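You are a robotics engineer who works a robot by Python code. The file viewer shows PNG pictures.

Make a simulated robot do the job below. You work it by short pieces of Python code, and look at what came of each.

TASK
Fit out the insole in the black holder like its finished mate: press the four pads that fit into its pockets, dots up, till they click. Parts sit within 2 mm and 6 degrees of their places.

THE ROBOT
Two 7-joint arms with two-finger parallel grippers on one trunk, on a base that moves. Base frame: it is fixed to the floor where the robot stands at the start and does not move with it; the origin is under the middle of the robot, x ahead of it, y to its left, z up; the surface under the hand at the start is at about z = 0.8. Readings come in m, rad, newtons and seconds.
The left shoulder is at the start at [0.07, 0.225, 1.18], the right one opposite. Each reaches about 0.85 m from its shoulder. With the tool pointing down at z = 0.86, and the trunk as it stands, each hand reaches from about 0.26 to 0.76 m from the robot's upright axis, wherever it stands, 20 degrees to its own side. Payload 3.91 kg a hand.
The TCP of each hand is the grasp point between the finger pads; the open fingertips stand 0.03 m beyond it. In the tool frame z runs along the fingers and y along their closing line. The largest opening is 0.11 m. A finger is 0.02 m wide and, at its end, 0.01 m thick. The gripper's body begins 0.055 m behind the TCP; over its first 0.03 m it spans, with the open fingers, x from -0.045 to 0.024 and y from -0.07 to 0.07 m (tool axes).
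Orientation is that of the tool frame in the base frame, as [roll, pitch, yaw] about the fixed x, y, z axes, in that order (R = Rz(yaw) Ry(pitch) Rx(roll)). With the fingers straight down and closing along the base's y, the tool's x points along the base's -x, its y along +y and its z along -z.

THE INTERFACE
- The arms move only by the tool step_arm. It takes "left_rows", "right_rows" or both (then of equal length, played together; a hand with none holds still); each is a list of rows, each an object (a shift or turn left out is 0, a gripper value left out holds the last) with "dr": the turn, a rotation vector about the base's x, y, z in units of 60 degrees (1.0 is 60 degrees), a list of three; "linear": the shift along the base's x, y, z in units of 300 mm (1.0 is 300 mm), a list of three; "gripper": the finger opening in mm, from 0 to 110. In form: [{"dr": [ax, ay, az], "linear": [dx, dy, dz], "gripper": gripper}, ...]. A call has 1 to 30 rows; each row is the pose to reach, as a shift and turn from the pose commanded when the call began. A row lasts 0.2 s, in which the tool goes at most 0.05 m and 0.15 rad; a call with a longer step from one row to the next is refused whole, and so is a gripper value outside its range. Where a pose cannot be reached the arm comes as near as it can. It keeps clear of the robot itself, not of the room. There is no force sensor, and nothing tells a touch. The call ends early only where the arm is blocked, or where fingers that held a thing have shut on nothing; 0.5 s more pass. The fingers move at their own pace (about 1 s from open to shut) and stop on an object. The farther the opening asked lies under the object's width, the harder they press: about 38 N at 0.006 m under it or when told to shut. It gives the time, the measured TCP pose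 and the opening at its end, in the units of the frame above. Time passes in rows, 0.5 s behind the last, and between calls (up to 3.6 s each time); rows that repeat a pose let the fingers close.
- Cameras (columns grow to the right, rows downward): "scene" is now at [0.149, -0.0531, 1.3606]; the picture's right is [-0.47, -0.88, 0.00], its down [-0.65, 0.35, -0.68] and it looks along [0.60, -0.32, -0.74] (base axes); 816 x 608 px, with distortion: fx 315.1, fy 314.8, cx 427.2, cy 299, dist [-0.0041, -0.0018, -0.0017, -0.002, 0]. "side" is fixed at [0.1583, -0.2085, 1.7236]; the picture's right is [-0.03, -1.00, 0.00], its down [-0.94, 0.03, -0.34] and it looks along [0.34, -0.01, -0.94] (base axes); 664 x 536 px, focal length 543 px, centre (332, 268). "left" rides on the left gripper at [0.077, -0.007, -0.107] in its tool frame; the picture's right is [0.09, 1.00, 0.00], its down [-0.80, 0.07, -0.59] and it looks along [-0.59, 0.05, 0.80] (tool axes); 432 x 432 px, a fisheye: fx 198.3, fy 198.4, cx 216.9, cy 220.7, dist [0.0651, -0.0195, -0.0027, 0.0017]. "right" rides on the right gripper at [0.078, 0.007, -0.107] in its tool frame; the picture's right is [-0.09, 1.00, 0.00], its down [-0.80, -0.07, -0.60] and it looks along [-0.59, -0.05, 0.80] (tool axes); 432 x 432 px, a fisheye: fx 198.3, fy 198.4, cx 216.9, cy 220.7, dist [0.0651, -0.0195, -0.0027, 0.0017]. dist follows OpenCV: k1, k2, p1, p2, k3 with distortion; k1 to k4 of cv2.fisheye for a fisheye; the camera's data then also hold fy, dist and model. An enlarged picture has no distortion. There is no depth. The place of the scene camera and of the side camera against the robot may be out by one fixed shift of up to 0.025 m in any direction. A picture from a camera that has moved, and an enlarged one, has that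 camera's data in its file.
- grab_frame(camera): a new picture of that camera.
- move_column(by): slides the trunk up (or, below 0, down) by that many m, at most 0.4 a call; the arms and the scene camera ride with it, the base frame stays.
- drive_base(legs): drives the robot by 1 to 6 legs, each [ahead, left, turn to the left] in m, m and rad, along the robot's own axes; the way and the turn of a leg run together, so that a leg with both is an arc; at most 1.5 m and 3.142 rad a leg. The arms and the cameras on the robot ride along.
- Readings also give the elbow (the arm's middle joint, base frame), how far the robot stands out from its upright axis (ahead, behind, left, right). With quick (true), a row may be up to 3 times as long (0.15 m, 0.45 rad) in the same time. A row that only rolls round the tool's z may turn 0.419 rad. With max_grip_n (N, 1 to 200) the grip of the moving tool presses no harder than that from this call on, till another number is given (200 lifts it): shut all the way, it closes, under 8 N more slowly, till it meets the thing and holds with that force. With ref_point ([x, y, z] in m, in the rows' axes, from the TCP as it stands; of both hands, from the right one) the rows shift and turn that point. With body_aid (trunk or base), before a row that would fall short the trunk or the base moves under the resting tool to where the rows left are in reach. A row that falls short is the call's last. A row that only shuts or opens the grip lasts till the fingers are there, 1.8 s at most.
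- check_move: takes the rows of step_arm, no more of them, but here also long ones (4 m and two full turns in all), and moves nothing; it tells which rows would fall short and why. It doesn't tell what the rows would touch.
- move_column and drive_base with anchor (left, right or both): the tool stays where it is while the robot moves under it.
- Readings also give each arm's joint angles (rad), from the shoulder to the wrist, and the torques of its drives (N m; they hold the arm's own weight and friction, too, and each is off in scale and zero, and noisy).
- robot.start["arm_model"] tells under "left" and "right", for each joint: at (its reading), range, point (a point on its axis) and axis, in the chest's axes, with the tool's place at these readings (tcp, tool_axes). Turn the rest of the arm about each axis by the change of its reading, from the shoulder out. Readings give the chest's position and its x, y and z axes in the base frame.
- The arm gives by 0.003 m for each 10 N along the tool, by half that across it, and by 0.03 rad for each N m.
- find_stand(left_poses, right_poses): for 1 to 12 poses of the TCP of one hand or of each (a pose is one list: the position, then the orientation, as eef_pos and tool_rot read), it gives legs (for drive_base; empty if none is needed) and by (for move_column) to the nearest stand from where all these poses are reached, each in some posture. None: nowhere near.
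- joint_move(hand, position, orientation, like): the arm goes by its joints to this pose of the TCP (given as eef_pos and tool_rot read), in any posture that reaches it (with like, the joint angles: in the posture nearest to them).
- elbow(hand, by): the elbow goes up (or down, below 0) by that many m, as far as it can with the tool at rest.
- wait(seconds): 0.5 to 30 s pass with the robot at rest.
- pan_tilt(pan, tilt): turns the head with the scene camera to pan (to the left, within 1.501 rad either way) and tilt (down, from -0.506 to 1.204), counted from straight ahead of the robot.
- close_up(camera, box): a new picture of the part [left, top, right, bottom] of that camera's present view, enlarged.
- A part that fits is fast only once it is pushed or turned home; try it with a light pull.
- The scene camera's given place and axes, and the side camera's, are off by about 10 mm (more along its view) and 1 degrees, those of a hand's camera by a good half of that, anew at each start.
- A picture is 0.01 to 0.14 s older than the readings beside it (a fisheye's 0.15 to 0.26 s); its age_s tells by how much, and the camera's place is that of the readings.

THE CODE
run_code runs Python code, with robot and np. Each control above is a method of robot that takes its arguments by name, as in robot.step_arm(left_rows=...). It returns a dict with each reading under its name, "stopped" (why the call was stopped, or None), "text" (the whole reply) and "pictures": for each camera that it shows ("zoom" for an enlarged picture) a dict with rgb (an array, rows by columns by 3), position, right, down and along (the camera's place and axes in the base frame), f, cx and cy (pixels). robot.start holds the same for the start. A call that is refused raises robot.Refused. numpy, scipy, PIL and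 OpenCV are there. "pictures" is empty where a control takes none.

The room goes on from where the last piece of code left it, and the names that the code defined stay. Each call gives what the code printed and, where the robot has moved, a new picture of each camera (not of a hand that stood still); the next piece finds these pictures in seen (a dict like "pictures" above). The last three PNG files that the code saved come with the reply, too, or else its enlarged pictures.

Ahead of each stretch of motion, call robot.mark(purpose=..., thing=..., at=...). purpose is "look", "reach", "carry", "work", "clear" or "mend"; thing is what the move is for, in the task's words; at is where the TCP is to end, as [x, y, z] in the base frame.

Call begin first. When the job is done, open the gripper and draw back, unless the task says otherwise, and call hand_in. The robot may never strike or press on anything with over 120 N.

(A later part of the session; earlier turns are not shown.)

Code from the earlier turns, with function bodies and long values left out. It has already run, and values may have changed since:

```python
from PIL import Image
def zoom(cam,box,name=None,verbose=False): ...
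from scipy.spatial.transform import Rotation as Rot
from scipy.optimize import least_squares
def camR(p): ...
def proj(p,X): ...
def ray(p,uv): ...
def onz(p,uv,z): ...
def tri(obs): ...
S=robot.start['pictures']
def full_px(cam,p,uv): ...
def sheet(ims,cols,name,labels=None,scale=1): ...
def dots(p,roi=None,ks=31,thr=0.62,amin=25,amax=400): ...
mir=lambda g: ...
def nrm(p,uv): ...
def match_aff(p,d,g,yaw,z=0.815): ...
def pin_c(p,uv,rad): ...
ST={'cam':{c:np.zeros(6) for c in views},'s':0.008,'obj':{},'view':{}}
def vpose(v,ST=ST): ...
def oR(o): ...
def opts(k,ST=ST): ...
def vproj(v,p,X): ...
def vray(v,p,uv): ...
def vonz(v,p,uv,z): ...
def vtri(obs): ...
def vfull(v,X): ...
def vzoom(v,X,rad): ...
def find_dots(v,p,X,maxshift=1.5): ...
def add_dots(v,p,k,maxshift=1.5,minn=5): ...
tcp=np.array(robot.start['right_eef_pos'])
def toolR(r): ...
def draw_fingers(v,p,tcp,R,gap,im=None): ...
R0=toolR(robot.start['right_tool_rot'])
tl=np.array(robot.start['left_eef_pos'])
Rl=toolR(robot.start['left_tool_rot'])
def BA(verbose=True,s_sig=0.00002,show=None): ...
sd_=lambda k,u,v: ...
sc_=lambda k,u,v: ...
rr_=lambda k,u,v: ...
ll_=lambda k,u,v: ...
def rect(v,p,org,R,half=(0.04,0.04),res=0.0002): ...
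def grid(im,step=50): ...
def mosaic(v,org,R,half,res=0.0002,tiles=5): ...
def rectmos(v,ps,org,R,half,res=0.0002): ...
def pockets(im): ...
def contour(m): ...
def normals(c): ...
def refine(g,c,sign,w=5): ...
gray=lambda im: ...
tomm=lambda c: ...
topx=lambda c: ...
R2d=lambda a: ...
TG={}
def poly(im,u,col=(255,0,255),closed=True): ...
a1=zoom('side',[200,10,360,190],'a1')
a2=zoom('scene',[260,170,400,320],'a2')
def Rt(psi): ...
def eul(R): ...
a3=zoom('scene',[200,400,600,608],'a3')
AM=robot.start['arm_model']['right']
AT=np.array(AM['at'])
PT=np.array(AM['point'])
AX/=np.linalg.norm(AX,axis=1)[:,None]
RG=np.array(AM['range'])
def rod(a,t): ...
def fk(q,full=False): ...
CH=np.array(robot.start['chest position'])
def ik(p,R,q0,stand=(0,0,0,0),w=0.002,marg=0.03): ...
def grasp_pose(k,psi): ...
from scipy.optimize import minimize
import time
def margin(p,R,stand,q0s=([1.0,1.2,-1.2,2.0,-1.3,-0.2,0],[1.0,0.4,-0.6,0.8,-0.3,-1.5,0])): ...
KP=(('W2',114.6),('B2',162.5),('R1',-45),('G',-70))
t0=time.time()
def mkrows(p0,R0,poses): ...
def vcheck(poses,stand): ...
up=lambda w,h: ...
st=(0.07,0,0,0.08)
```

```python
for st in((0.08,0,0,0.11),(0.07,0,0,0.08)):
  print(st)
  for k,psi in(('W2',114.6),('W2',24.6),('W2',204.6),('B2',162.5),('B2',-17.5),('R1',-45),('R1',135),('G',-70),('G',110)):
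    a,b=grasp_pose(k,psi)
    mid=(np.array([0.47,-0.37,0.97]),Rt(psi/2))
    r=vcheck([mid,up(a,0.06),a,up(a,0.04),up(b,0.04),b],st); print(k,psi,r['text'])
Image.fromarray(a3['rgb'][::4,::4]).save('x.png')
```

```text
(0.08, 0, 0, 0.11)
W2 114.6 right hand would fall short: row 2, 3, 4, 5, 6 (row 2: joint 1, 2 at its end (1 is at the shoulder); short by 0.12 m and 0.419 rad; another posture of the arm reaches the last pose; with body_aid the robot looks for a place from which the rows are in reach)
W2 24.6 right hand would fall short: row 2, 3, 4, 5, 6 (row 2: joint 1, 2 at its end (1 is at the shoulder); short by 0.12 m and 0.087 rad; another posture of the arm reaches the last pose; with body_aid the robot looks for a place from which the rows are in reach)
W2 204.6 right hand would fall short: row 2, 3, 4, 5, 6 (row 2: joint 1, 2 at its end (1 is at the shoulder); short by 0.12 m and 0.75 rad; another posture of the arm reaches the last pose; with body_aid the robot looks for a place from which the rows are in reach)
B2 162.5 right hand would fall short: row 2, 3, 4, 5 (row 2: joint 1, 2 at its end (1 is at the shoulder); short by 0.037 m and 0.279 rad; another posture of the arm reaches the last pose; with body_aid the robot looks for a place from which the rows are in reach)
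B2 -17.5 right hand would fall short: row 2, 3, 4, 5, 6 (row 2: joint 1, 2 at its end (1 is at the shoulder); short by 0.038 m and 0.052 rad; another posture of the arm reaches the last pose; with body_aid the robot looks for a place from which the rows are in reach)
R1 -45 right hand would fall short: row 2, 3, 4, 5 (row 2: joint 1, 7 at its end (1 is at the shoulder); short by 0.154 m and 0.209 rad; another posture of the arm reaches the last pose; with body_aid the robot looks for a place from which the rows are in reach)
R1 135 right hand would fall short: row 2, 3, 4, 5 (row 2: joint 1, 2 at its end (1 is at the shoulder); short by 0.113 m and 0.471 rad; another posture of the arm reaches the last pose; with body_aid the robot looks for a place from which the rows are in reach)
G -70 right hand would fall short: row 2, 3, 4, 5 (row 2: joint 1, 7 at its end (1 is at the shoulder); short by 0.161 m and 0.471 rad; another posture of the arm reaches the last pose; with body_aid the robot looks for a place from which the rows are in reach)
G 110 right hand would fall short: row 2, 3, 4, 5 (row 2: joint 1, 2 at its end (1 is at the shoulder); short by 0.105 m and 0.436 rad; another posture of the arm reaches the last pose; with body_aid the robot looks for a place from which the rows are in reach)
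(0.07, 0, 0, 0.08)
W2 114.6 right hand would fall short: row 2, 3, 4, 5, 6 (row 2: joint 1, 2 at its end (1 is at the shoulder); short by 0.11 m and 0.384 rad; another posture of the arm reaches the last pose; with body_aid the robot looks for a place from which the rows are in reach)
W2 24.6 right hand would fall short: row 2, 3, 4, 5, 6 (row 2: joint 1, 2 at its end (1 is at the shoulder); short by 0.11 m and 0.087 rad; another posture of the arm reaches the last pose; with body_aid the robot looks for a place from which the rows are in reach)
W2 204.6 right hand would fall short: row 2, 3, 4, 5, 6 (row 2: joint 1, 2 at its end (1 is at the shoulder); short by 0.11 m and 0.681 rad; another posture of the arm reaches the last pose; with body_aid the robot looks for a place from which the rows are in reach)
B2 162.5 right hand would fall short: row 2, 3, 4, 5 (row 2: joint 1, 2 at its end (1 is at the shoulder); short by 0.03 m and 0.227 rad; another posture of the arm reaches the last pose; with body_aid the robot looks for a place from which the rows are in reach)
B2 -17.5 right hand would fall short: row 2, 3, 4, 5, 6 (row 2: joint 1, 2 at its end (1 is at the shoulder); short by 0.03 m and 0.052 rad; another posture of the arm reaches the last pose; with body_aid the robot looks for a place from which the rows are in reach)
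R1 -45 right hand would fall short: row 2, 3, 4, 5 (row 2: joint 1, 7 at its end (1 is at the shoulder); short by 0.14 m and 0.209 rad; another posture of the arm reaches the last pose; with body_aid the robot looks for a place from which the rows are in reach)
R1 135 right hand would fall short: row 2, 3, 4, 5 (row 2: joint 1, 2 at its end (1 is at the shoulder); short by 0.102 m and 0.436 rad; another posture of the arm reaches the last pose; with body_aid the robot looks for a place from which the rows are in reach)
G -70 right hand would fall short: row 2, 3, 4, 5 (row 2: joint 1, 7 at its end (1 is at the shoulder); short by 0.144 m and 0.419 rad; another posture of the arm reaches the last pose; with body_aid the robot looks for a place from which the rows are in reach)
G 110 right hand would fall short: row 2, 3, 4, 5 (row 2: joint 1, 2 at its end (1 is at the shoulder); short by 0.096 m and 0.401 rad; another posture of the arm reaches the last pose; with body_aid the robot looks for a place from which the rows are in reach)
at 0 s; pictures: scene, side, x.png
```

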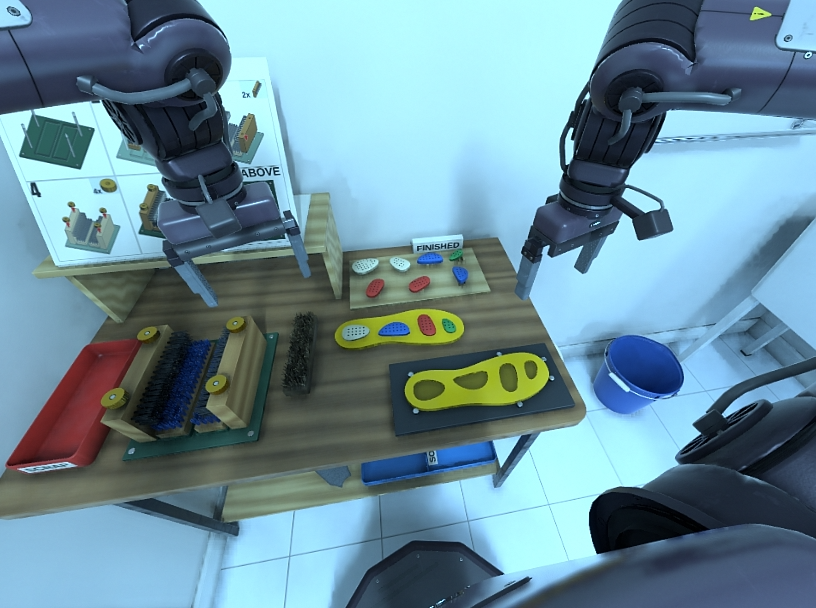

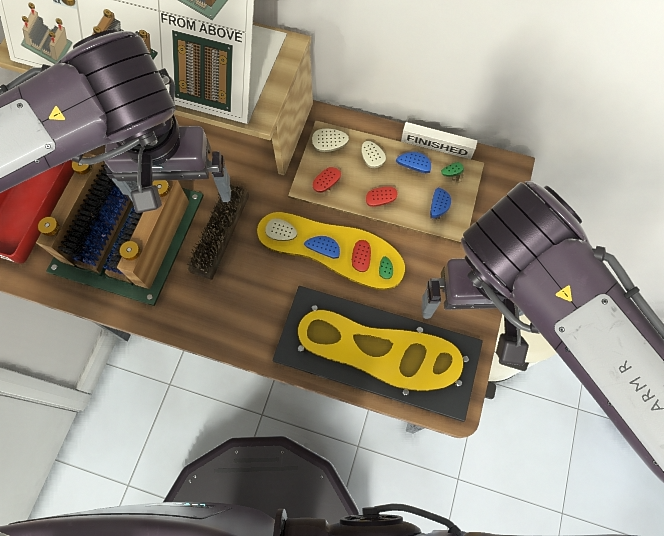

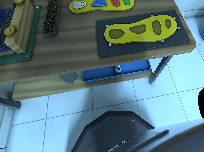

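```python
from scipy.spatial.transform import Slerp
def sim(poses,stand,q,verbose=True):
    off=np.array([stand[0],stand[1],stand[3]]); p,R=fk(q); p=p+CH+off; out=[]
    for p2,R2 in poses:
        rv=Rot.from_matrix(R2@R.T).as_rotvec(); n=int(max(np.linalg.norm(p2-p)/0.02,np.linalg.norm(rv)/0.1))+1
        for i in range(1,n+1): q,e=ik(p+(p2-p)*i/n,Rot.from_rotvec(rv*i/n).as_matrix()@R,q,stand,marg=0.0)
        p,R=p2,R2; out.append(q)
        if verbose: print(q.round(2),round(e,4),'elbow',(fk(q,True)[2][3]+CH+off).round(3))
    return out
st=(0.08,0,0,0.11)
for midp in ([0.47,-0.37,0.97],[0.43,-0.3,0.92],[0.40,-0.25,0.87]):
  print(midp)
  for k,psi in(('W2',114.6),('W2',24.6),('W2',204.6),('B2',162.5),('B2',-17.5),('R1',-45),('R1',135),('G',-70),('G',110)):
    a,b=grasp_pose(k,psi)
    mid=(np.array(midp),Rt(psi/2 if psi>0 else 0)); ps=[mid,up(a,0.06),a,up(a,0.04),up(b,0.04),b]
    r=vcheck(ps,st); print(k,psi,r['text'][:170])
    if psi==114.6: sim(ps,st,AT)
```

```text
[0.47, -0.37, 0.97]
W2 114.6 right hand would fall short: row 2, 3, 4, 5, 6 (row 2: joint 1, 2 at its end (1 is at the shoulder); short by 0.12 m and 0.419 rad; another posture of the arm reaches the
[-0.67  2.13  0.18  2.02 -0.89  0.17  1.33] 0.0 elbow [ 0.266 -0.476  1.407]
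[-1.15  2.57  0.5   1.4  -0.62  0.41  0.47] 0.0965 elbow [ 0.391 -0.38   1.38 ]
[-1.15  2.57  0.39  1.47 -0.48  0.35  0.52] 0.13 elbow [ 0.391 -0.382  1.379]
[-1.15  2.57  0.46  1.42 -0.57  0.39  0.49] 0.1069 elbow [ 0.391 -0.381  1.379]
[-1.15  2.3   0.47  2.28 -0.69 -0.21  3.  ] 0.0445 elbow [ 0.345 -0.442  1.359]
[-1.15  2.44  0.31  2.23 -0.47 -0.22  3.  ] 0.0547 elbow [ 0.37  -0.414  1.369]
W2 24.6 right hand would fall short: row 2, 3, 4, 5, 6 (row 2: joint 1, 2 at its end (1 is at the shoulder); short by 0.12 m and 0.087 rad; another posture of the arm reaches the
W2 204.6 right hand would fall short: row 2, 3, 4, 5, 6 (row 2: joint 1, 2 at its end (1 is at the shoulder); short by 0.12 m and 0.75 rad; another posture of the arm reaches the 
B2 162.5 right hand would fall short: row 2, 3, 4, 5 (row 2: joint 1, 2 at its end (1 is at the shoulder); short by 0.037 m and 0.279 rad; another posture of the arm reaches the l
B2 -17.5 right hand would fall short: row 2, 3, 4, 5, 6 (row 2: joint 1, 2 at its end (1 is at the shoulder); short by 0.038 m and 0.087 rad; another posture of the arm reaches th
R1 -45 right hand would fall short: row 2, 3, 4, 5 (row 2: joint 1, 2, 7 at its end (1 is at the shoulder); short by 0.115 m and 0.332 rad; another posture of the arm reaches th
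R1 135 right hand would fall short: row 2, 3, 4, 5 (row 2: joint 1, 2 at its end (1 is at the shoulder); short by 0.113 m and 0.471 rad; another posture of the arm reaches the l
G -70 right hand would fall short: row 2, 3, 4, 5 (row 2: joint 1, 7 at its end (1 is at the shoulder); short by 0.103 m and 0.524 rad; another posture of the arm reaches the l
G 110 right hand would fall short: row 2, 3, 4, 5 (row 2: joint 1, 2 at its end (1 is at the shoulder); short by 0.105 m and 0.436 rad; another posture of the arm reaches the l
[0.43, -0.3, 0.92]
W2 114.6 right hand would fall short: row 2, 3, 4, 5, 6 (row 2: joint 1, 2 at its end (1 is at the shoulder); short by 0.146 m and 0.489 rad; another posture of the arm reaches th
[-0.92  2.23  0.3   2.16 -0.76 -0.03  1.55] 0.0 elbow [ 0.311 -0.458  1.391]
[-1.15  2.57  0.5   1.4  -0.62  0.41  0.47] 0.0965 elbow [ 0.391 -0.38   1.38 ]
[-1.15  2.57  0.39  1.47 -0.48  0.35  0.52] 0.13 elbow [ 0.391 -0.382  1.379]
[-1.15  2.57  0.46  1.42 -0.57  0.39  0.49] 0.1069 elbow [ 0.391 -0.381  1.379]
[-1.15  2.3   0.47  2.28 -0.69 -0.21  3.  ] 0.0445 elbow [ 0.345 -0.442  1.359]
[-1.15  2.44  0.31  2.23 -0.47 -0.22  3.  ] 0.0547 elbow [ 0.37  -0.414  1.369]
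W2 24.6 right hand would fall short: row 2, 3, 4, 5, 6 (row 2: joint 1, 2 at its end (1 is at the shoulder); short by 0.146 m and 0.105 rad; another posture of the arm reaches th
W2 204.6 right hand would fall short: row 2, 3, 4, 5, 6 (row 2: joint 1, 2 at its end (1 is at the shoulder); short by 0.142 m and 0.838 rad; another posture of the arm reaches th
B2 162.5 right hand would fall short: row 2, 3, 4, 5 (row 2: joint 1, 2 at its end (1 is at the shoulder); short by 0.048 m and 0.279 rad; another posture of the arm reaches the l
B2 -17.5 right hand would fall short: row 2, 3, 4, 5, 6 (row 2: joint 1, 2 at its end (1 is at the shoulder); short by 0.053 m and 0.087 rad; another posture of the arm reaches th
R1 -45 right hand would fall short: row 2, 3, 4, 5 (row 2: joint 1, 2, 7 at its end (1 is at the shoulder); short by 0.142 m and 0.419 rad; another posture of the arm reaches th
R1 135 right hand would fall short: row 2, 3, 4, 5 (row 2: joint 1, 2 at its end (1 is at the shoulder); short by 0.133 m and 0.559 rad; another posture of the arm reaches the l
G -70 right hand would fall short: row 2, 3, 4, 5 (row 2: joint 1, 7 at its end (1 is at the shoulder); short by 0.149 m and 0.628 rad; another posture of the arm reaches the l
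G 110 right hand would fall short: row 2, 3, 4, 5 (row 2: joint 1, 2 at its end (1 is at the shoulder); short by 0.139 m and 0.471 rad; another posture of the arm reaches the l
[0.4, -0.25, 0.87]
W2 114.6 right hand would fall short: row 2, 3, 4, 5, 6 (row 2: joint 1, 2 at its end (1 is at the shoulder); short by 0.207 m and 0.611 rad; another posture of the arm reaches th
[-1.15  2.45  0.34  2.18 -0.59 -0.18  1.75] 0.0 elbow [ 0.372 -0.411  1.37 ]
[-1.15  2.57  0.5   1.4  -0.62  0.41  0.47] 0.0965 elbow [ 0.391 -0.38   1.38 ]
[-1.15  2.57  0.39  1.47 -0.48  0.35  0.52] 0.13 elbow [ 0.391 -0.382  1.379]
[-1.15  2.57  0.46  1.42 -0.57  0.39  0.49] 0.1069 elbow [ 0.391 -0.381  1.379]
[-1.15  2.3   0.47  2.28 -0.69 -0.21  3.  ] 0.0445 elbow [ 0.345 -0.442  1.359]
[-1.15  2.44  0.31  2.23 -0.47 -0.22  3.  ] 0.0547 elbow [ 0.37  -0.414  1.369]
W2 24.6 right hand would fall short: row 2, 3, 4, 5, 6 (row 2: joint 1, 2 at its end (1 is at the shoulder); short by 0.207 m and 0.122 rad; another posture of the arm reaches th
W2 204.6 right hand would fall short: row 2, 3, 4, 5, 6 (row 2: joint 1, 2 at its end (1 is at the shoulder); short by 0.197 m and 1.03 rad; another posture of the arm reaches the
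B2 162.5 right hand would fall short: row 2, 3, 4, 5 (row 2: joint 1, 2 at its end (1 is at the shoulder); short by 0.064 m and 0.314 rad; another posture of the arm reaches the l
B2 -17.5 right hand would fall short: row 2, 3, 4, 5, 6 (row 2: joint 1, 2 at its end (1 is at the shoulder); short by 0.071 m and 0.105 rad; another posture of the arm reaches th
R1 -45 right hand would fall short: row 2, 3, 4, 5 (row 2: joint 1, 2, 7 at its end (1 is at the shoulder); short by 0.204 m and 0.559 rad; another posture of the arm reaches th
R1 135 right hand would fall short: row 2, 3, 4, 5 (row 2: joint 1, 2 at its end (1 is at the shoulder); short by 0.205 m and 0.838 rad; another posture of the arm reaches the l
G -70 right hand would fall short: row 2, 3, 4, 5 (row 2: joint 1, 7 at its end (1 is at the shoulder); short by 0.223 m and 0.803 rad; another posture of the arm reaches the l
G 110 right hand would fall short: row 2, 3, 4, 5 (row 2: joint 1, 2 at its end (1 is at the shoulder); short by 0.201 m and 0.576 rad; another posture of the arm reaches the l
at 0 s; pictures: scene, side
```

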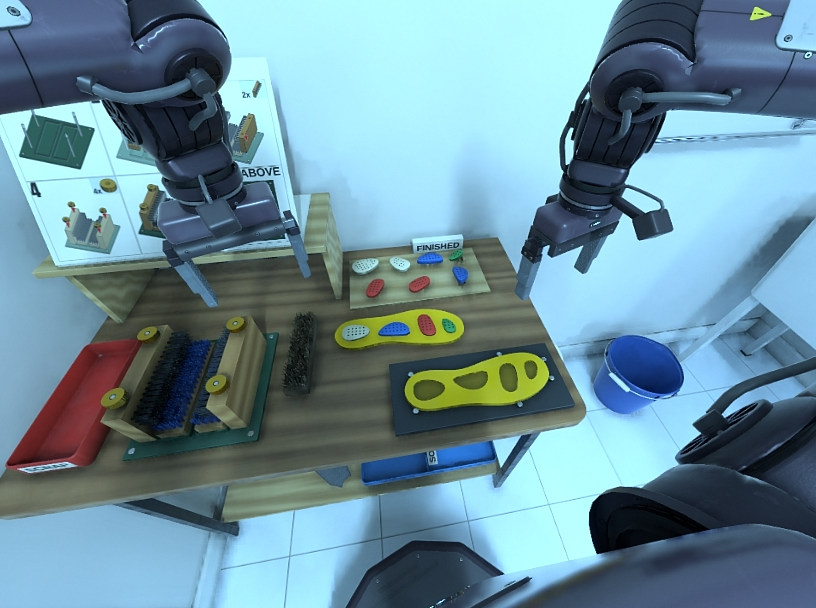

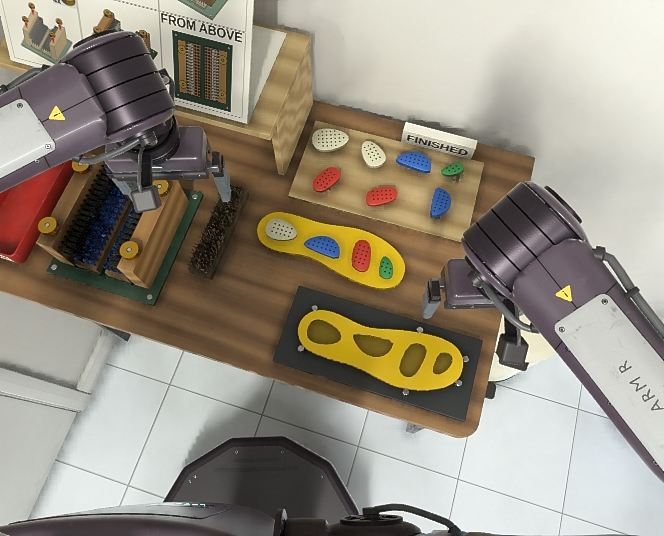

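```python
b1=vzoom('scene',tcp+[0,0,0.085],0.10); b2=vzoom('side',tl+[0,0,0.085],0.10); b3=vzoom('scene',tl+[0,0,0.085],0.10); b4=zoom('scene',[480,220,760,420])
def box(v,p,t,R,x,y,z,im=None):
    im=p['rgb'].copy() if im is None else im
    for zz in z: poly(im,vproj(v,p,t+np.array([[x[0],y[0],zz],[x[1],y[0],zz],[x[1],y[1],zz],[x[0],y[1],zz]])@R.T),(255,0,0))
    return im
bx=((-0.045,0.024),(-0.055,0.055),(-0.055,-0.095))
sheet([box('scene',b1,tcp,R0,*bx),box('side',b2,tl,Rl,*bx),box('scene',b3,tl,Rl,*bx),b4['rgb']],2,'body')
```

```text
at 0 s; pictures: body.png
```

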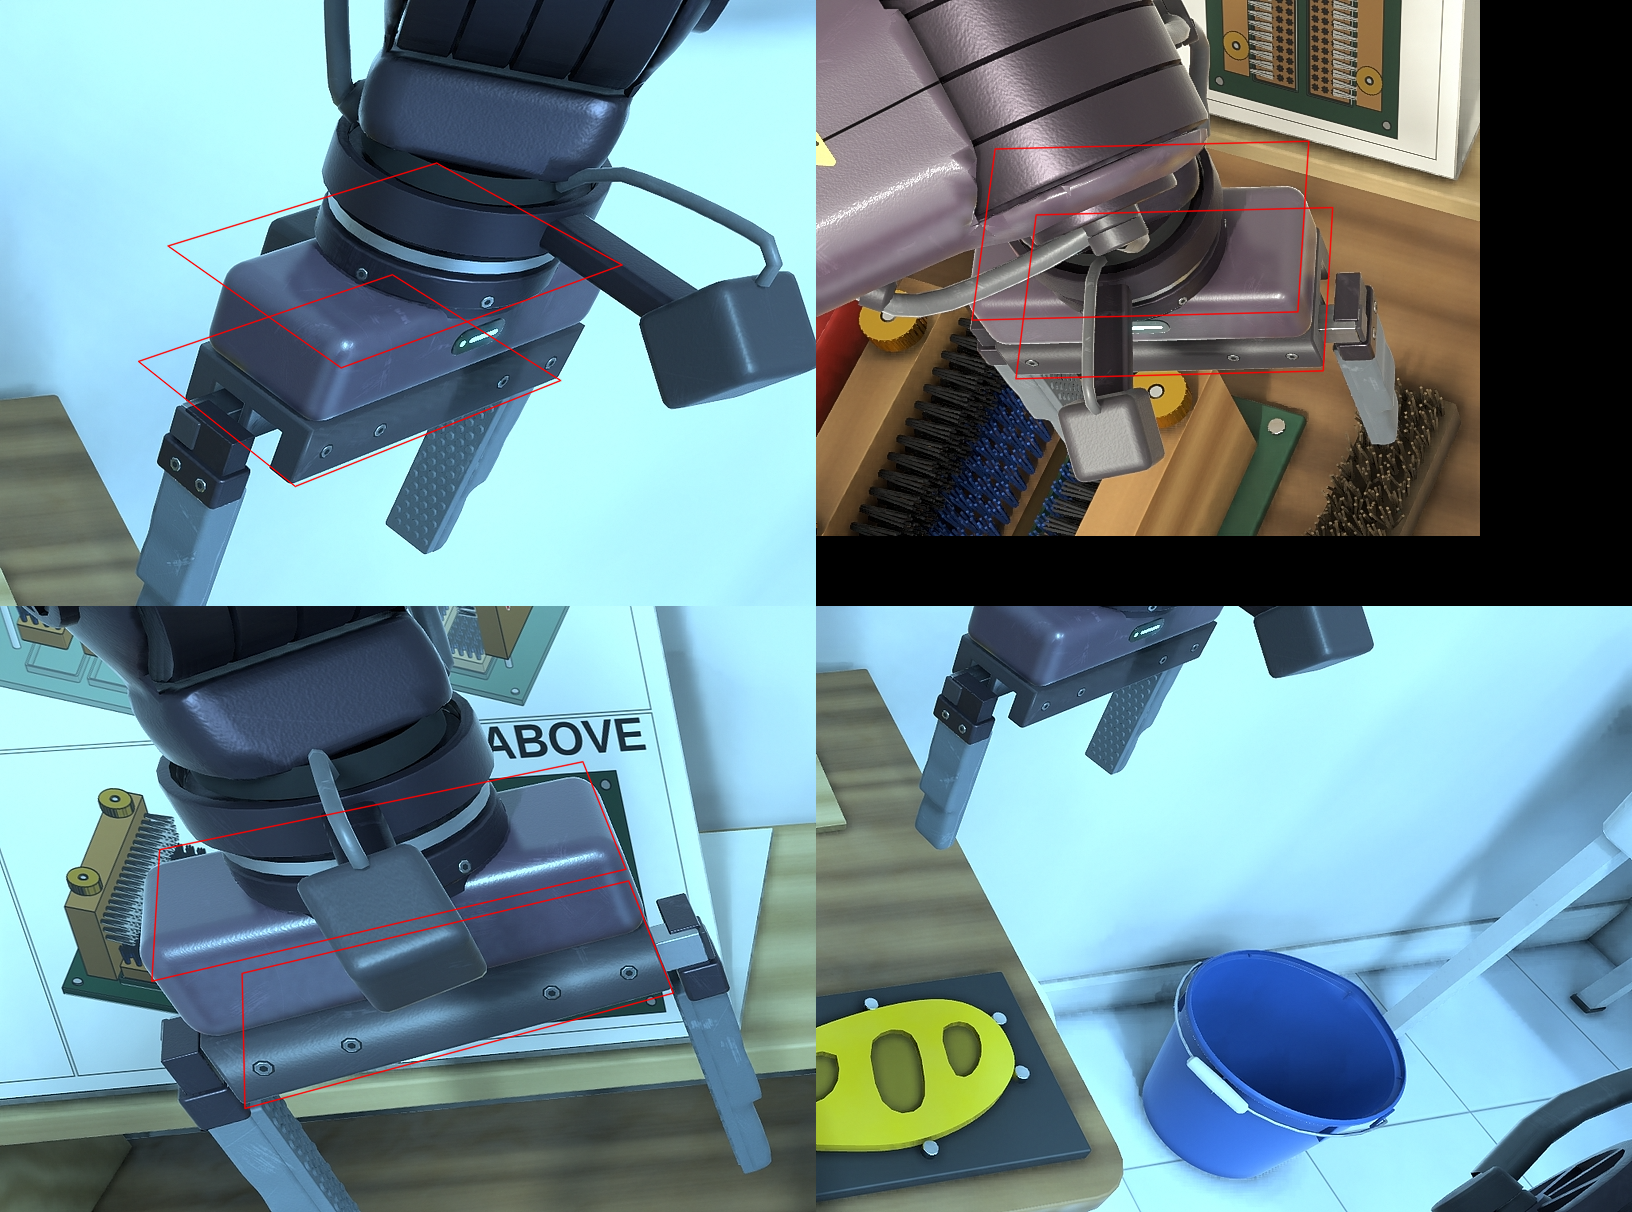

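```python
w=vonz('scene',b4,[(249,419),(774,334)],0.0); nw=np.array([0.948,-0.318]); print(w,w[:,:2]@nw)
def cycle(seq):
    ps=[];last=None
    for k,psi in seq:
        a,b=grasp_pose(k,psi); psi2=psi+np.degrees(TG[k][5]-ST['obj'][k][5])
        if last is not None: ps.append(((last[0]+up(a,0.04)[0])/2,Rt((last[1]+psi)/2)))
        ps+=[up(a,0.04),a,up(a,0.04),up(b,0.03),b,up(b,0.03)]; last=(up(b,0.03)[0],psi2)
    return ps
for st in((0.08,0,0,0.11),(0.085,0.0,0,0.13)):
 for seq in([('W2',24.6),('B2',-17.5),('R1',-45),('G',-70)],):
  ps=cycle(seq)
  for q3 in(-0.3,-0.7,-1.1):
    q,e=ik(*ps[0],np.array([1.0,0.3,q3,0.8,-0.3,-1.3,0]),st); print('---',st,q3,e)
    qs=sim(ps,st,q,False)
    for i in(1,4,8,11,15,18,22,25):
        p,R=fk(qs[i]); print(qs[i].round(2),np.linalg.norm(p+CH+[st[0],st[1],st[3]]-ps[i][0]).round(4),np.linalg.norm(Rot.from_matrix(R@ps[i][1].T).as_rotvec()).round(3))
    print('minmargin',np.minimum(np.array(qs)-RG[:,0],RG[:,1]-np.array(qs)).min(0).round(2))
```

```text
[[ 0.553  -1.0721  0.    ]
 [ 0.2198 -2.0899 -0.    ]] [0.8651 0.8729]
--- (0.08, 0, 0, 0.11) -0.3 1.5246003291101037e-05
[ 0.85  0.14  0.04  0.57 -0.41 -1.42 -0.15] 0.0 0.0
[-0.43  0.2  -0.29  2.16  0.42 -1.71  1.83] 0.0 0.0
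[ 0.6   0.21  0.35  0.92 -0.23 -1.77  0.13] 0.0 0.0
[-0.56  0.01  0.04  2.23  0.34 -1.68  1.47] 0.0 0.0
[ 0.53 -0.02 -0.03  1.08 -0.08 -1.61  0.9 ] 0.0 0.0
[-0.46 -0.35  0.56  2.23 -0.29 -1.67  0.15] 0.0 0.0
[ 0.79  0.29 -0.15  0.61  0.07 -1.46  1.04] 0.0 0.0
[-0.32 -0.36  0.75  2.17 -0.24 -1.7  -0.11] 0.0 0.0
minmargin [0.59 0.03 1.8  0.21 0.99 0.12 1.14]
--- (0.08, 0, 0, 0.11) -0.7 2.330801661111554e-05
[ 0.85  0.14  0.04  0.57 -0.42 -1.41 -0.14] 0.0 0.0
[-0.43  0.19 -0.28  2.16  0.41 -1.71  1.84] 0.0 0.0
[ 0.6   0.21  0.35  0.92 -0.24 -1.77  0.14] 0.0 0.0
[-0.56  0.01  0.04  2.23  0.33 -1.68  1.48] 0.0 0.0
[ 0.53 -0.02 -0.03  1.08 -0.08 -1.61  0.91] 0.0 0.0
[-0.46 -0.35  0.56  2.23 -0.3  -1.67  0.15] 0.0 0.0
[ 0.79  0.29 -0.15  0.61  0.07 -1.46  1.04] 0.0 0.0
[-0.32 -0.36  0.75  2.17 -0.25 -1.7  -0.11] 0.0 0.0
minmargin [0.59 0.03 1.8  0.21 0.98 0.12 1.13]
--- (0.08, 0, 0, 0.11) -1.1 3.1731294678045655e-05
[ 0.85  0.14  0.03  0.56 -0.43 -1.41 -0.13] 0.0 0.0
[-0.44  0.19 -0.28  2.16  0.39 -1.71  1.85] 0.0 0.0
[ 0.6   0.21  0.36  0.92 -0.25 -1.77  0.15] 0.0 0.0
[-0.56  0.    0.05  2.23  0.31 -1.68  1.49] 0.0 0.0
[ 0.53 -0.02 -0.03  1.08 -0.1  -1.61  0.92] 0.0 0.0
[-0.45 -0.35  0.57  2.23 -0.31 -1.67  0.16] 0.0 0.0
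[ 0.79  0.29 -0.15  0.61  0.06 -1.46  1.05] 0.0 0.0
[-0.32 -0.37  0.76  2.17 -0.26 -1.7  -0.1 ] 0.0 0.0
minmargin [0.59 0.02 1.79 0.21 0.97 0.12 1.12]
--- (0.085, 0.0, 0, 0.13) -0.3 1.3801567729176246e-05
[ 0.85  0.14  0.01  0.52 -0.41 -1.36 -0.15] 0.0 0.0
[-0.46  0.18 -0.29  2.12  0.44 -1.64  1.79] 0.0 0.0
[ 0.58  0.22  0.35  0.88 -0.24 -1.72  0.14] 0.0 0.0
[-0.58 -0.01  0.05  2.18  0.35 -1.61  1.44] 0.0 0.0
[ 0.52 -0.02 -0.04  1.05 -0.07 -1.56  0.9 ] 0.0 0.0
[-0.48 -0.35  0.56  2.18 -0.31 -1.6   0.17] 0.0 0.0
[ 0.79  0.28 -0.15  0.56  0.08 -1.41  1.04] 0.0 0.0
[-0.34 -0.37  0.76  2.13 -0.28 -1.64 -0.09] 0.0 0.0
minmargin [0.57 0.01 1.78 0.25 0.98 0.17 1.17]
--- (0.085, 0.0, 0, 0.13) -0.7 2.23866170130287e-05
[ 0.85  0.15  0.01  0.51 -0.43 -1.35 -0.13] 0.0 0.0
[-0.46  0.17 -0.27  2.12  0.4  -1.64  1.82] 0.0 0.0
[ 0.59  0.22  0.35  0.88 -0.27 -1.72  0.17] 0.0 0.0
[-0.58 -0.03  0.06  2.18  0.3  -1.61  1.47] 0.0 0.0
[ 0.52 -0.02 -0.03  1.05 -0.1  -1.56  0.93] 0.0 0.0
[-0.47 -0.35  0.58  2.18 -0.36 -1.6   0.2 ] 0.0 0.0
[ 0.79  0.28 -0.15  0.56  0.06 -1.41  1.06] 0.0 0.0
[-0.33 -0.38  0.78  2.12 -0.32 -1.64 -0.07] 0.0 0.0
minmargin [0.57 0.   1.77 0.25 0.95 0.17 1.14]
--- (0.085, 0.0, 0, 0.13) -1.1 3.194436212605979e-05
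[ 0.86  0.15 -0.    0.49 -0.46 -1.34 -0.09] 0.0 0.0
[-0.47  0.15 -0.24  2.12  0.32 -1.64  1.87] 0.0 0.0
[ 0.59  0.22  0.36  0.87 -0.32 -1.72  0.21] 0.0 0.0
[-0.58 -0.05  0.09  2.19  0.22 -1.61  1.52] 0.0 0.0
[ 0.52 -0.02 -0.03  1.04 -0.16 -1.56  0.98] 0.0 0.0
[-0.46 -0.36  0.59  2.18 -0.4  -1.61  0.22] 0.0 0.0
[ 0.79  0.28 -0.15  0.56  0.04 -1.41  1.08] 0.0 0.0
[-0.32 -0.38  0.79  2.12 -0.34 -1.64 -0.06] 0.0 0.0
minmargin [0.57 0.   1.76 0.25 0.91 0.17 1.1 ]
at 0 s; pictures: none, as the robot has not moved
```

```python
def plane_line(v,p,a,b):
    t,d=vray(v,p,[a,b]); n=np.cross(d[0],d[1]); return n/np.linalg.norm(n),t
def hit(v,p,uv,pl):
    t,d=vray(v,p,uv); n,o=pl; return t+d*(((o-t)@n)/(d@n))[:,None]
pl=plane_line('side',a1,(238,338),(252,0))
X=hit('scene',S['scene'],[(268,58),(290,190)],pl); print(X,X[:,:2]@nw, vonz('side',a1,[(237,338)],0.984)[:,:2]@nw)
X=vonz('side',a1,[(237,338),(22,287)],0.984); print(X)
# lean from the top corner lying in the vertical plane through the bottom corner, square to the wall
X2=hit('scene',S['scene'],[(268,58)],(np.array([0.318,0.948,0]),X[0])); print(X2,X2[:,:2]@nw)
X2=hit('side',a1,[(252,0)],(np.array([0.318,0.948,0]),X[0])); print(X2,X2[:,:2]@nw)
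for z in(0.1,0.15,0.2,0.25): print(z,vonz('scene',a3,[(52,404),(600,305)],z)[:,:2]@nw,vonz('scene',a3,[(52,404),(600,305)],z)[:,:2]@[0.318,0.948])
print(vonz('scene',a3,[(80,432),(598,333)],0)[:,:2]@nw,vonz('scene',a3,[(80,432),(598,333)],0)[:,:2]@[0.318,0.948])
for z in(0.2,0.25,0.3): print(vonz('scene',a3,[(430,441),(530,445),(615,510)],z)[:,:2]@nw)
st=(0.08,0,0,0.11); a,b=grasp_pose('W2',24.6); hov=(a[0]+[-0.035,0.0,0.075],a[1])
for q0 in([1.0,0.3,-0.3,0.8,-0.3,-1.3,0],[1.0,0.5,-1.0,0.8,-1.2,-0.8,0.6]):
    q,e=ik(*hov,np.array(q0),st); print(q,e)
    for s in np.linspace(0,1,6):
        p,R=fk(AT+(q-AT)*s); print((p+CH+[0.08,0,0.11]).round(3),R[:,2].round(2))
```

```text
[[ 0.803  -0.1219  1.2526]
 [ 0.7659 -0.0885  1.0581]] [0.8    0.7542] [0.6804]
[[ 0.6927 -0.0746  0.984 ]
 [ 0.729   0.043   0.984 ]]
[[ 0.8487 -0.1269  1.2452]] [0.8449]
[[ 0.7726 -0.1014  1.1339]] [0.7647]
0.1 [0.4286 0.4171] [ 0.6159 -0.3056]
0.15 [0.4179 0.4069] [ 0.5915 -0.2934]
0.2 [0.4071 0.3966] [ 0.5671 -0.2813]
0.25 [0.3964 0.3863] [ 0.5426 -0.2691]
[0.4005 0.3931] [ 0.6077 -0.3112]
[0.2683 0.2392 0.1509]
[0.2635 0.2357 0.1512]
[0.2588 0.2323 0.1515]
[ 0.6602  0.0541  0.1996  1.0927 -0.4142 -1.77   -0.213 ] 2.6044669133192977e-05
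[ 0.439 -0.381  1.17 ] [ 0.01 -0.   -1.  ]
[ 0.578 -0.425  1.197] [ 0.57  0.08 -0.81]
[ 0.666 -0.506  1.208] [ 0.84 -0.09 -0.54]
[ 0.707 -0.556  1.132] [ 0.76 -0.33 -0.56]
[ 0.722 -0.486  1.002] [ 0.46 -0.29 -0.84]
[ 0.7   -0.286  0.924] [ 0. -0. -1.]
[ 0.9097  0.1711  0.2179  0.658  -1.4361 -1.6402  0.739 ] 0.00020058098471852063
[ 0.439 -0.381  1.17 ] [ 0.01 -0.   -1.  ]
[ 0.545 -0.47   1.203] [ 0.46  0.   -0.89]
[ 0.601 -0.56   1.174] [ 0.62 -0.09 -0.78]
[ 0.643 -0.572  1.073] [ 0.53 -0.12 -0.84]
[ 0.684 -0.468  0.967] [ 0.3  -0.03 -0.95]
[ 0.7   -0.286  0.924] [ 0. -0. -1.]
at 0 s; pictures: none, as the robot has not moved
```

```python
st=(0.08,0,0,0.11)
seq=[('W2',24.6),('B2',-17.5),('R1',-45),('G',-70)]
ps=cycle(seq)
for midp,lean in(([0.5,-0.5,0.95],0),([0.52,-0.55,0.95],0),([0.58,-0.5,0.98],0),([0.5,-0.42,1.0],30),([0.52,-0.38,1.0],40),([0.55,-0.4,0.98],35)):
    mid=(np.array(midp),Rot.from_euler('x',lean,degrees=True).as_matrix()@Rt(10))
    print(midp,lean); sim([mid]+ps[:5:2],st,AT)
    print(vcheck([mid]+ps[:13],st)['text'][:200])
```

```text
[0.5, -0.5, 0.95] 0
[-0.77  2.03  0.15  1.61 -0.89  0.3   1.77] 0.0 elbow [ 0.259 -0.492  1.376]
[-1.15  2.57  0.46  1.42 -0.57  0.39  2.06] 0.1069 elbow [ 0.391 -0.381  1.379]
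[-1.15  2.57  0.46  1.42 -0.57  0.39  2.06] 0.1069 elbow [ 0.391 -0.381  1.379]
[-0.37 -0.32  0.26  2.11 -1.12 -1.79  2.65] 0.0 elbow [ 0.066 -0.135  1.016]
right hand would fall short: row 2, 3, 4, 5, 6, 7, 8, 9, 10, 11, 12, 13, 14 (row 2: joint 1, 2 at its end (1 is at the shoulder); short by 0.152 m and 0.122 rad; another posture of the arm reaches the
[0.52, -0.55, 0.95] 0
[-0.89  2.09  0.18  1.4  -0.84  0.44  1.68] 0.0 elbow [ 0.28  -0.484  1.371]
[-1.15  2.57  0.46  1.42 -0.57  0.39  2.06] 0.1069 elbow [ 0.391 -0.381  1.379]
[-1.15  2.57  0.46  1.42 -0.57  0.39  2.06] 0.1069 elbow [ 0.391 -0.381  1.379]
[-0.37 -0.32  0.26  2.11 -1.12 -1.79  2.65] 0.0 elbow [ 0.066 -0.135  1.016]
right hand would fall short: row 2, 3, 4, 5, 6, 7, 8, 9, 10, 11, 12, 13, 14 (row 2: joint 1, 2 at its end (1 is at the shoulder); short by 0.174 m and 0.122 rad; another posture of the arm reaches the
[0.58, -0.5, 0.98] 0
[-0.97  2.27  0.28  1.35 -0.85  0.53  1.82] 0.0 elbow [ 0.323 -0.45   1.387]
[-1.15  2.57  0.46  1.42 -0.57  0.39  2.06] 0.1069 elbow [ 0.391 -0.381  1.379]
[-1.15  2.57  0.46  1.42 -0.57  0.39  2.06] 0.1069 elbow [ 0.391 -0.381  1.379]
[-0.37 -0.32  0.26  2.11 -1.12 -1.79  2.65] 0.0 elbow [ 0.066 -0.135  1.016]
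right hand would fall short: row 2, 3, 4, 5, 6, 7, 8, 9, 10, 11, 12, 13, 14 (row 2: joint 1, 2 at its end (1 is at the shoulder); short by 0.161 m and 0.14 rad; another posture of the arm reaches the 
[0.5, -0.42, 1.0] 30
[-0.64  1.92  0.17  1.6  -0.9   0.77  1.72] 0.0 elbow [ 0.228 -0.506  1.363]
[-1.15  2.57  0.46  1.42 -0.57  0.39  2.06] 0.1069 elbow [ 0.391 -0.381  1.379]
[-1.15  2.57  0.46  1.42 -0.57  0.39  2.06] 0.1069 elbow [ 0.391 -0.381  1.379]
[-0.37 -0.32  0.26  2.11 -1.12 -1.79  2.65] 0.0 elbow [ 0.066 -0.135  1.016]
right hand would fall short: row 2, 3, 4, 5, 6, 7, 8, 9, 10, 11, 12, 13, 14 (row 2: joint 1, 2 at its end (1 is at the shoulder); short by 0.119 m and 0.227 rad; another posture of the arm reaches the
[0.52, -0.38, 1.0] 40
[-0.81  1.94  0.29  1.57 -0.72  0.91  1.85] 0.0 elbow [ 0.246 -0.502  1.356]
[-1.15  2.57  0.46  1.42 -0.57  0.39  2.06] 0.1069 elbow [ 0.391 -0.381  1.379]
[-1.15  2.57  0.46  1.42 -0.57  0.39  2.06] 0.1069 elbow [ 0.391 -0.381  1.379]
[-0.37 -0.32  0.26  2.11 -1.12 -1.79  2.65] 0.0 elbow [ 0.066 -0.135  1.016]
right hand would fall short: row 2, 3, 4, 5, 6, 7, 8, 9, 10, 11, 12, 13, 14 (row 2: joint 1, 2 at its end (1 is at the shoulder); short by 0.113 m and 0.314 rad; another posture of the arm reaches the
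[0.55, -0.4, 0.98] 35
[-0.99  2.06  0.37  1.44 -0.65  0.92  1.87] 0.0 elbow [ 0.281 -0.487  1.356]
[-1.15  2.57  0.46  1.42 -0.57  0.39  2.06] 0.1069 elbow [ 0.391 -0.381  1.379]
[-1.15  2.57  0.46  1.42 -0.57  0.39  2.06] 0.1069 elbow [ 0.391 -0.381  1.379]
[-0.37 -0.32  0.26  2.11 -1.12 -1.79  2.65] 0.0 elbow [ 0.066 -0.135  1.016]
right hand would fall short: row 2, 3, 4, 5, 6, 7, 8, 9, 10, 11, 12, 13, 14 (row 2: joint 1, 2 at its end (1 is at the shoulder); short by 0.119 m and 0.332 rad; another posture of the arm reaches the
at 0 s; pictures: scene, side
```

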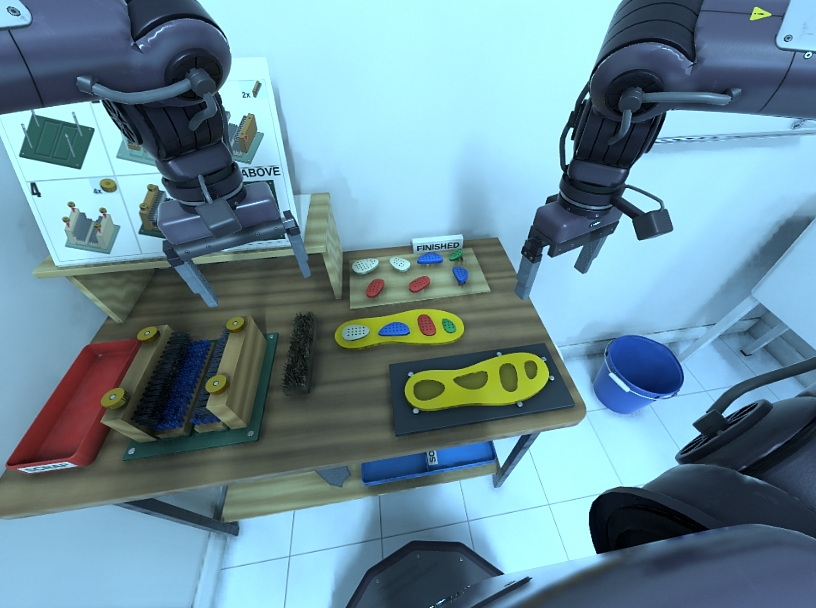

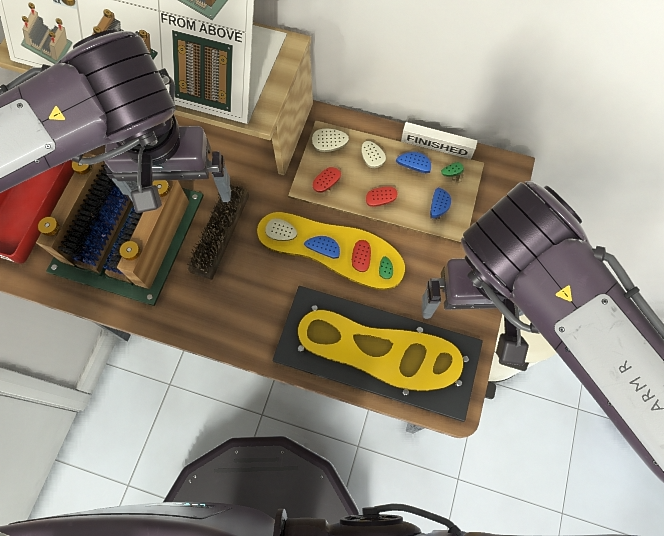

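```python
mid=(np.array([0.62,-0.32,0.96]),Rt(18))
for st in((0.08,0,0,0.11),(0.08,0.015,0,0.11)):
 for q0 in([1.6,0.9,-1.8,1.4,-1.4,0.0,1.5],[1.2,0.85,-1.3,1.4,-1.4,-0.4,1.5],[0.8,0.7,-0.7,1.4,-1.4,-1.0,1.2],[0.5,0.4,-0.3,1.4,-0.5,-1.7,0.0],[0.5,0.5,-0.7,1.4,1.0,-1.9,-1.]):
    q,e=ik(*mid,np.array(q0),st); print('---',st,q.round(2),e)
    dev=[fk(AT+(q-AT)*s)[0]+CH+[st[0],st[1],st[3]] for s in(0.25,0.5,0.75)]; print(np.round(dev,2).tolist())
    qs=sim(ps,st,q,False)
    for i in(1,4,8,11,15,18,22,25):
        p,R=fk(qs[i]); print(qs[i].round(2),np.linalg.norm(p+CH+[st[0],st[1],st[3]]-ps[i][0]).round(4),np.linalg.norm(Rot.from_matrix(R@ps[i][1].T).as_rotvec()).round(3))
    print('minmargin',np.minimum(np.array(qs)-RG[:,0],RG[:,1]-np.array(qs)).min(0).round(2))
```

```text
--- (0.08, 0, 0, 0.11) [ 1.54  0.84 -1.75  1.34 -1.37  0.03  1.76] 4.70068314486727e-06
[[0.46, -0.42, 1.11], [0.5, -0.39, 1.02], [0.55, -0.33, 0.96]]
[ 1.32  0.09 -2.57  0.25 -0.85  0.83  1.76] 0.0016 0.004
[-0.38 -0.29  0.23  2.12 -1.04 -1.78  2.62] 0.0 0.0
[ 0.69  0.27  0.45  0.74 -0.87 -1.74  0.68] 0.0 0.0
[-0.51 -0.23  0.3   2.22 -0.42 -1.68  1.88] 0.0 0.0
[ 0.58  0.    0.03  1.01 -0.57 -1.6   1.32] 0.0 0.0
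[-0.44 -0.37  0.59  2.22 -0.38 -1.67  0.2 ] 0.0 0.0
[ 0.79  0.29 -0.15  0.61  0.03 -1.46  1.08] 0.0 0.0
[-0.3  -0.38  0.78  2.17 -0.32 -1.7  -0.07] 0.0 0.0
minmargin [0.64 0.   0.   0.21 0.42 0.04 0.39]
--- (0.08, 0, 0, 0.11) [ 1.45  0.85 -1.6   1.32 -1.44 -0.05  1.73] 2.8539939338085457e-05
[[0.46, -0.43, 1.11], [0.5, -0.41, 1.03], [0.56, -0.35, 0.97]]
[ 1.32  0.09 -2.57  0.25 -0.85  0.83  1.76] 0.0016 0.004
[-0.38 -0.29  0.23  2.12 -1.04 -1.78  2.62] 0.0 0.0
[ 0.69  0.27  0.45  0.74 -0.87 -1.74  0.68] 0.0 0.0
[-0.51 -0.23  0.3   2.22 -0.42 -1.68  1.88] 0.0 0.0
[ 0.58  0.    0.03  1.01 -0.57 -1.6   1.32] 0.0 0.0
[-0.44 -0.37  0.59  2.22 -0.38 -1.67  0.2 ] 0.0 0.0
[ 0.79  0.29 -0.15  0.61  0.03 -1.46  1.08] 0.0 0.0
[-0.3  -0.38  0.78  2.17 -0.32 -1.7  -0.07] 0.0 0.0
minmargin [0.64 0.   0.   0.21 0.41 0.04 0.39]
--- (0.08, 0, 0, 0.11) [ 1.44  0.85 -1.6   1.32 -1.44 -0.05  1.73] 7.697769643361872e-05
[[0.46, -0.43, 1.11], [0.5, -0.41, 1.03], [0.56, -0.35, 0.97]]
[ 1.32  0.09 -2.57  0.25 -0.85  0.83  1.76] 0.0016 0.004
[-0.38 -0.29  0.23  2.12 -1.04 -1.78  2.62] 0.0 0.0
[ 0.69  0.27  0.45  0.74 -0.87 -1.74  0.68] 0.0 0.0
[-0.51 -0.23  0.3   2.22 -0.42 -1.68  1.88] 0.0 0.0
[ 0.58  0.    0.03  1.01 -0.57 -1.6   1.32] 0.0 0.0
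[-0.44 -0.37  0.59  2.22 -0.38 -1.67  0.2 ] 0.0 0.0
[ 0.79  0.29 -0.15  0.61  0.03 -1.46  1.08] 0.0 0.0
[-0.3  -0.38  0.78  2.17 -0.32 -1.7  -0.07] 0.0 0.0
minmargin [0.64 0.   0.   0.21 0.41 0.04 0.39]
--- (0.08, 0, 0, 0.11) [ 0.42  0.07  0.2   1.55 -0.05 -1.98 -0.48] 0.0007000191251946219
[[0.61, -0.4, 1.19], [0.69, -0.48, 1.21], [0.68, -0.5, 1.09]]
[ 0.81  0.08  0.07  0.64 -0.06 -1.45 -0.48] 0.0 0.0
[-0.28  0.38 -0.53  2.12  1.03 -1.77  1.51] 0.0 0.0
[ 0.6   0.22  0.24  0.92  0.22 -1.77 -0.23] 0.0 0.0
[-0.48  0.25 -0.18  2.19  0.98 -1.74  1.14] 0.0 0.0
[ 0.55 -0.05 -0.1   1.05  0.35 -1.61  0.54] 0.0 0.0
[-0.54 -0.17  0.33  2.22  0.33 -1.67 -0.19] 0.0 0.0
[ 0.82  0.24 -0.14  0.56  0.37 -1.43  0.77] 0.0 0.0
[-0.43 -0.22  0.53  2.17  0.32 -1.7  -0.42] 0.0 0.0
minmargin [0.6  0.18 2.   0.21 0.44 0.1  1.39]
--- (0.08, 0, 0, 0.11) [ 0.41  0.11  0.13  1.55  0.12 -1.98 -0.59] 0.0010097865833046948
[[0.61, -0.4, 1.19], [0.69, -0.49, 1.21], [0.68, -0.51, 1.09]]
[ 0.81  0.07  0.07  0.64  0.06 -1.45 -0.59] 0.0 0.0
[-0.22  0.44 -0.62  2.1   1.19 -1.81  1.43] 0.0 0.0
[ 0.61  0.22  0.2   0.9   0.36 -1.77 -0.35] 0.0 0.0
[-0.48  0.25 -0.18  2.19  0.98 -1.74  1.14] 0.0 0.0
[ 0.55 -0.05 -0.1   1.05  0.35 -1.61  0.54] 0.0 0.0
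[-0.54 -0.17  0.33  2.22  0.33 -1.67 -0.19] 0.0 0.0
[ 0.82  0.24 -0.14  0.56  0.37 -1.43  0.77] 0.0 0.0
[-0.43 -0.22  0.53  2.17  0.32 -1.7  -0.42] 0.0 0.0
minmargin [0.6  0.18 1.91 0.21 0.27 0.07 1.45]
--- (0.08, 0.015, 0, 0.11) [ 1.54  0.86 -1.76  1.33 -1.37  0.04  1.73] 3.871266721246886e-06
[[0.46, -0.41, 1.11], [0.5, -0.38, 1.02], [0.55, -0.33, 0.96]]
[ 1.32  0.12 -2.57  0.24 -0.84  0.84  1.75] 0.0024 0.007
[-0.38 -0.3   0.27  2.12 -1.01 -1.77  2.54] 0.0 0.0
[ 0.72  0.31  0.43  0.68 -0.87 -1.71  0.66] 0.0 0.0
[-0.48 -0.27  0.37  2.21 -0.45 -1.69  1.83] 0.0 0.0
[ 0.57  0.02  0.06  1.02 -0.58 -1.6   1.31] 0.0 0.0
[-0.39 -0.38  0.65  2.21 -0.36 -1.68  0.13] 0.0 0.0
[ 0.81  0.3  -0.14  0.57  0.04 -1.44  1.04] 0.0 0.0
[-0.26 -0.36  0.83  2.14 -0.31 -1.71 -0.12] 0.0 0.0
minmargin [0.67 0.   0.   0.21 0.44 0.04 0.46]
--- (0.08, 0.015, 0, 0.11) [ 1.44  0.87 -1.59  1.3  -1.44 -0.05  1.69] 2.865198668091355e-05
[[0.46, -0.42, 1.11], [0.5, -0.4, 1.03], [0.55, -0.34, 0.97]]
[ 1.32  0.12 -2.57  0.24 -0.84  0.84  1.75] 0.0024 0.007
[-0.38 -0.3   0.27  2.12 -1.01 -1.77  2.54] 0.0 0.0
[ 0.72  0.31  0.43  0.68 -0.87 -1.71  0.66] 0.0 0.0
[-0.48 -0.27  0.37  2.21 -0.45 -1.69  1.83] 0.0 0.0
[ 0.57  0.02  0.06  1.02 -0.58 -1.6   1.31] 0.0 0.0
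[-0.39 -0.38  0.65  2.21 -0.36 -1.68  0.13] 0.0 0.0
[ 0.81  0.3  -0.14  0.57  0.04 -1.44  1.04] 0.0 0.0
[-0.26 -0.36  0.83  2.14 -0.31 -1.71 -0.12] 0.0 0.0
minmargin [0.67 0.   0.   0.21 0.43 0.04 0.46]
--- (0.08, 0.015, 0, 0.11) [ 1.44  0.87 -1.59  1.3  -1.44 -0.05  1.69] 7.833199709175296e-05
[[0.46, -0.42, 1.11], [0.5, -0.4, 1.03], [0.55, -0.34, 0.97]]
[ 1.32  0.12 -2.57  0.24 -0.84  0.84  1.75] 0.0024 0.007
[-0.38 -0.3   0.27  2.12 -1.01 -1.77  2.54] 0.0 0.0
[ 0.72  0.31  0.43  0.68 -0.87 -1.71  0.66] 0.0 0.0
[-0.48 -0.27  0.37  2.21 -0.45 -1.69  1.83] 0.0 0.0
[ 0.57  0.02  0.06  1.02 -0.58 -1.6   1.31] 0.0 0.0
[-0.39 -0.38  0.65  2.21 -0.36 -1.68  0.13] 0.0 0.0
[ 0.81  0.3  -0.14  0.57  0.04 -1.44  1.04] 0.0 0.0
[-0.26 -0.36  0.83  2.14 -0.31 -1.71 -0.12] 0.0 0.0
minmargin [0.67 0.   0.   0.21 0.43 0.04 0.46]
--- (0.08, 0.015, 0, 0.11) [ 0.43  0.06  0.28  1.54 -0.16 -1.98 -0.44] 0.0001577468678438323
[[0.61, -0.39, 1.2], [0.68, -0.48, 1.21], [0.67, -0.5, 1.09]]
[ 0.82  0.11  0.08  0.61 -0.13 -1.44 -0.44] 0.0 0.0
[-0.34  0.33 -0.42  2.13  0.93 -1.75  1.5 ] 0.0 0.0
[ 0.61  0.24  0.27  0.89  0.12 -1.76 -0.18] 0.0 0.0
[-0.5   0.18 -0.08  2.19  0.87 -1.72  1.13] 0.0 0.0
[ 0.54 -0.03 -0.06  1.07  0.28 -1.61  0.58] 0.0 0.0
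[-0.5  -0.22  0.43  2.21  0.22 -1.68 -0.19] 0.0 0.0
[ 0.84  0.26 -0.12  0.52  0.31 -1.41  0.79] 0.0 0.0
[-0.37 -0.25  0.63  2.15  0.21 -1.71 -0.4 ] 0.0 0.0
minmargin [0.65 0.15 1.94 0.23 0.54 0.11 1.41]
--- (0.08, 0.015, 0, 0.11) [ 0.42  0.14  0.13  1.54  0.2  -1.98 -0.68] 0.000551308489545174
[[0.62, -0.39, 1.2], [0.69, -0.48, 1.22], [0.68, -0.51, 1.1]]
[ 0.83  0.08  0.09  0.61  0.12 -1.44 -0.67] 0.0 0.0
[-0.22  0.46 -0.59  2.09  1.27 -1.82  1.34] 0.0 0.0
[ 0.64  0.24  0.2   0.85  0.41 -1.75 -0.42] 0.0 0.0
[-0.48  0.23 -0.13  2.18  0.99 -1.74  1.07] 0.0 0.0
[ 0.55 -0.03 -0.08  1.06  0.36 -1.61  0.5 ] 0.0 0.0
[-0.51 -0.18  0.38  2.21  0.34 -1.68 -0.26] 0.0 0.0
[ 0.85  0.25 -0.12  0.5   0.37 -1.4   0.74] 0.0 0.0
[-0.39 -0.22  0.58  2.14  0.32 -1.71 -0.47] 0.0 0.0
minmargin [0.64 0.19 1.93 0.23 0.19 0.05 1.54]
at 0 s; pictures: none, as the robot has not moved
```

```python
def F(a): return [float(x) for x in a]
def rep(r):
    global LAST; LAST=r
    print('t',r['time'],'stop',r['stopped'],'tcp',r['right_eef_pos'],r['right_tool_rot'],'gap',r['right_finger_gap'],'\n q',r['right_joint angles'],'tq',r['right_joint torques'],'\n chest',r['chest position'],'base',r['robot x, y, heading'])
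hp=np.array([0.58,-0.305,0.94]); q,e=ik(hp,Rt(24.6),np.array([0.55,0.08,0.12,1.3,0.0,-1.85,-0.55]),(0,0,0,0.11)); print(q,e)
print([round(float((fk(AT+(q-AT)*s)[0]+CH)[:2]@nw),3) for s in np.linspace(0,1,9)])
robot.mark(purpose='reach',thing='small white pad',at=F(hp))
r=robot.move_column(by=0.11); rep(r)
r=robot.joint_move(hand='right',position=F(hp),orientation=F(eul(Rt(24.6))),like=F(q)); rep(r); print(r['text'])
```

```text
[ 0.5156  0.0746  0.1406  1.3523 -0.012  -1.8765 -0.5768] 2.0754927124504247e-06
[0.461, 0.554, 0.639, 0.706, 0.749, 0.766, 0.755, 0.715, 0.647]
t 1.9 stop None tcp [0.3636, -0.3829, 1.1661] [3.139, -0.002, 3.141] gap 0.1101 
 q [0.026, 2.07, 0.187, 2.115, -1.468, 0.531, 2.183] tq [8.56, 8.33, 4.26, -3.91, -0.21, -0.03, 0.1] 
 chest [0.0059, -0.0033, 1.291] base [-0.0023, -0.0051, 0.006]
Traceback (most recent call last):
  File "code27", line 10, in <module>
    r=robot.joint_move(hand='right',position=F(hp),orientation=F(eul(Rt(24.6))),like=F(q)); rep(r); print(r['text'])
Refused: it found no way there; nothing moved
at 2 s; pictures: scene, right, left, side
```

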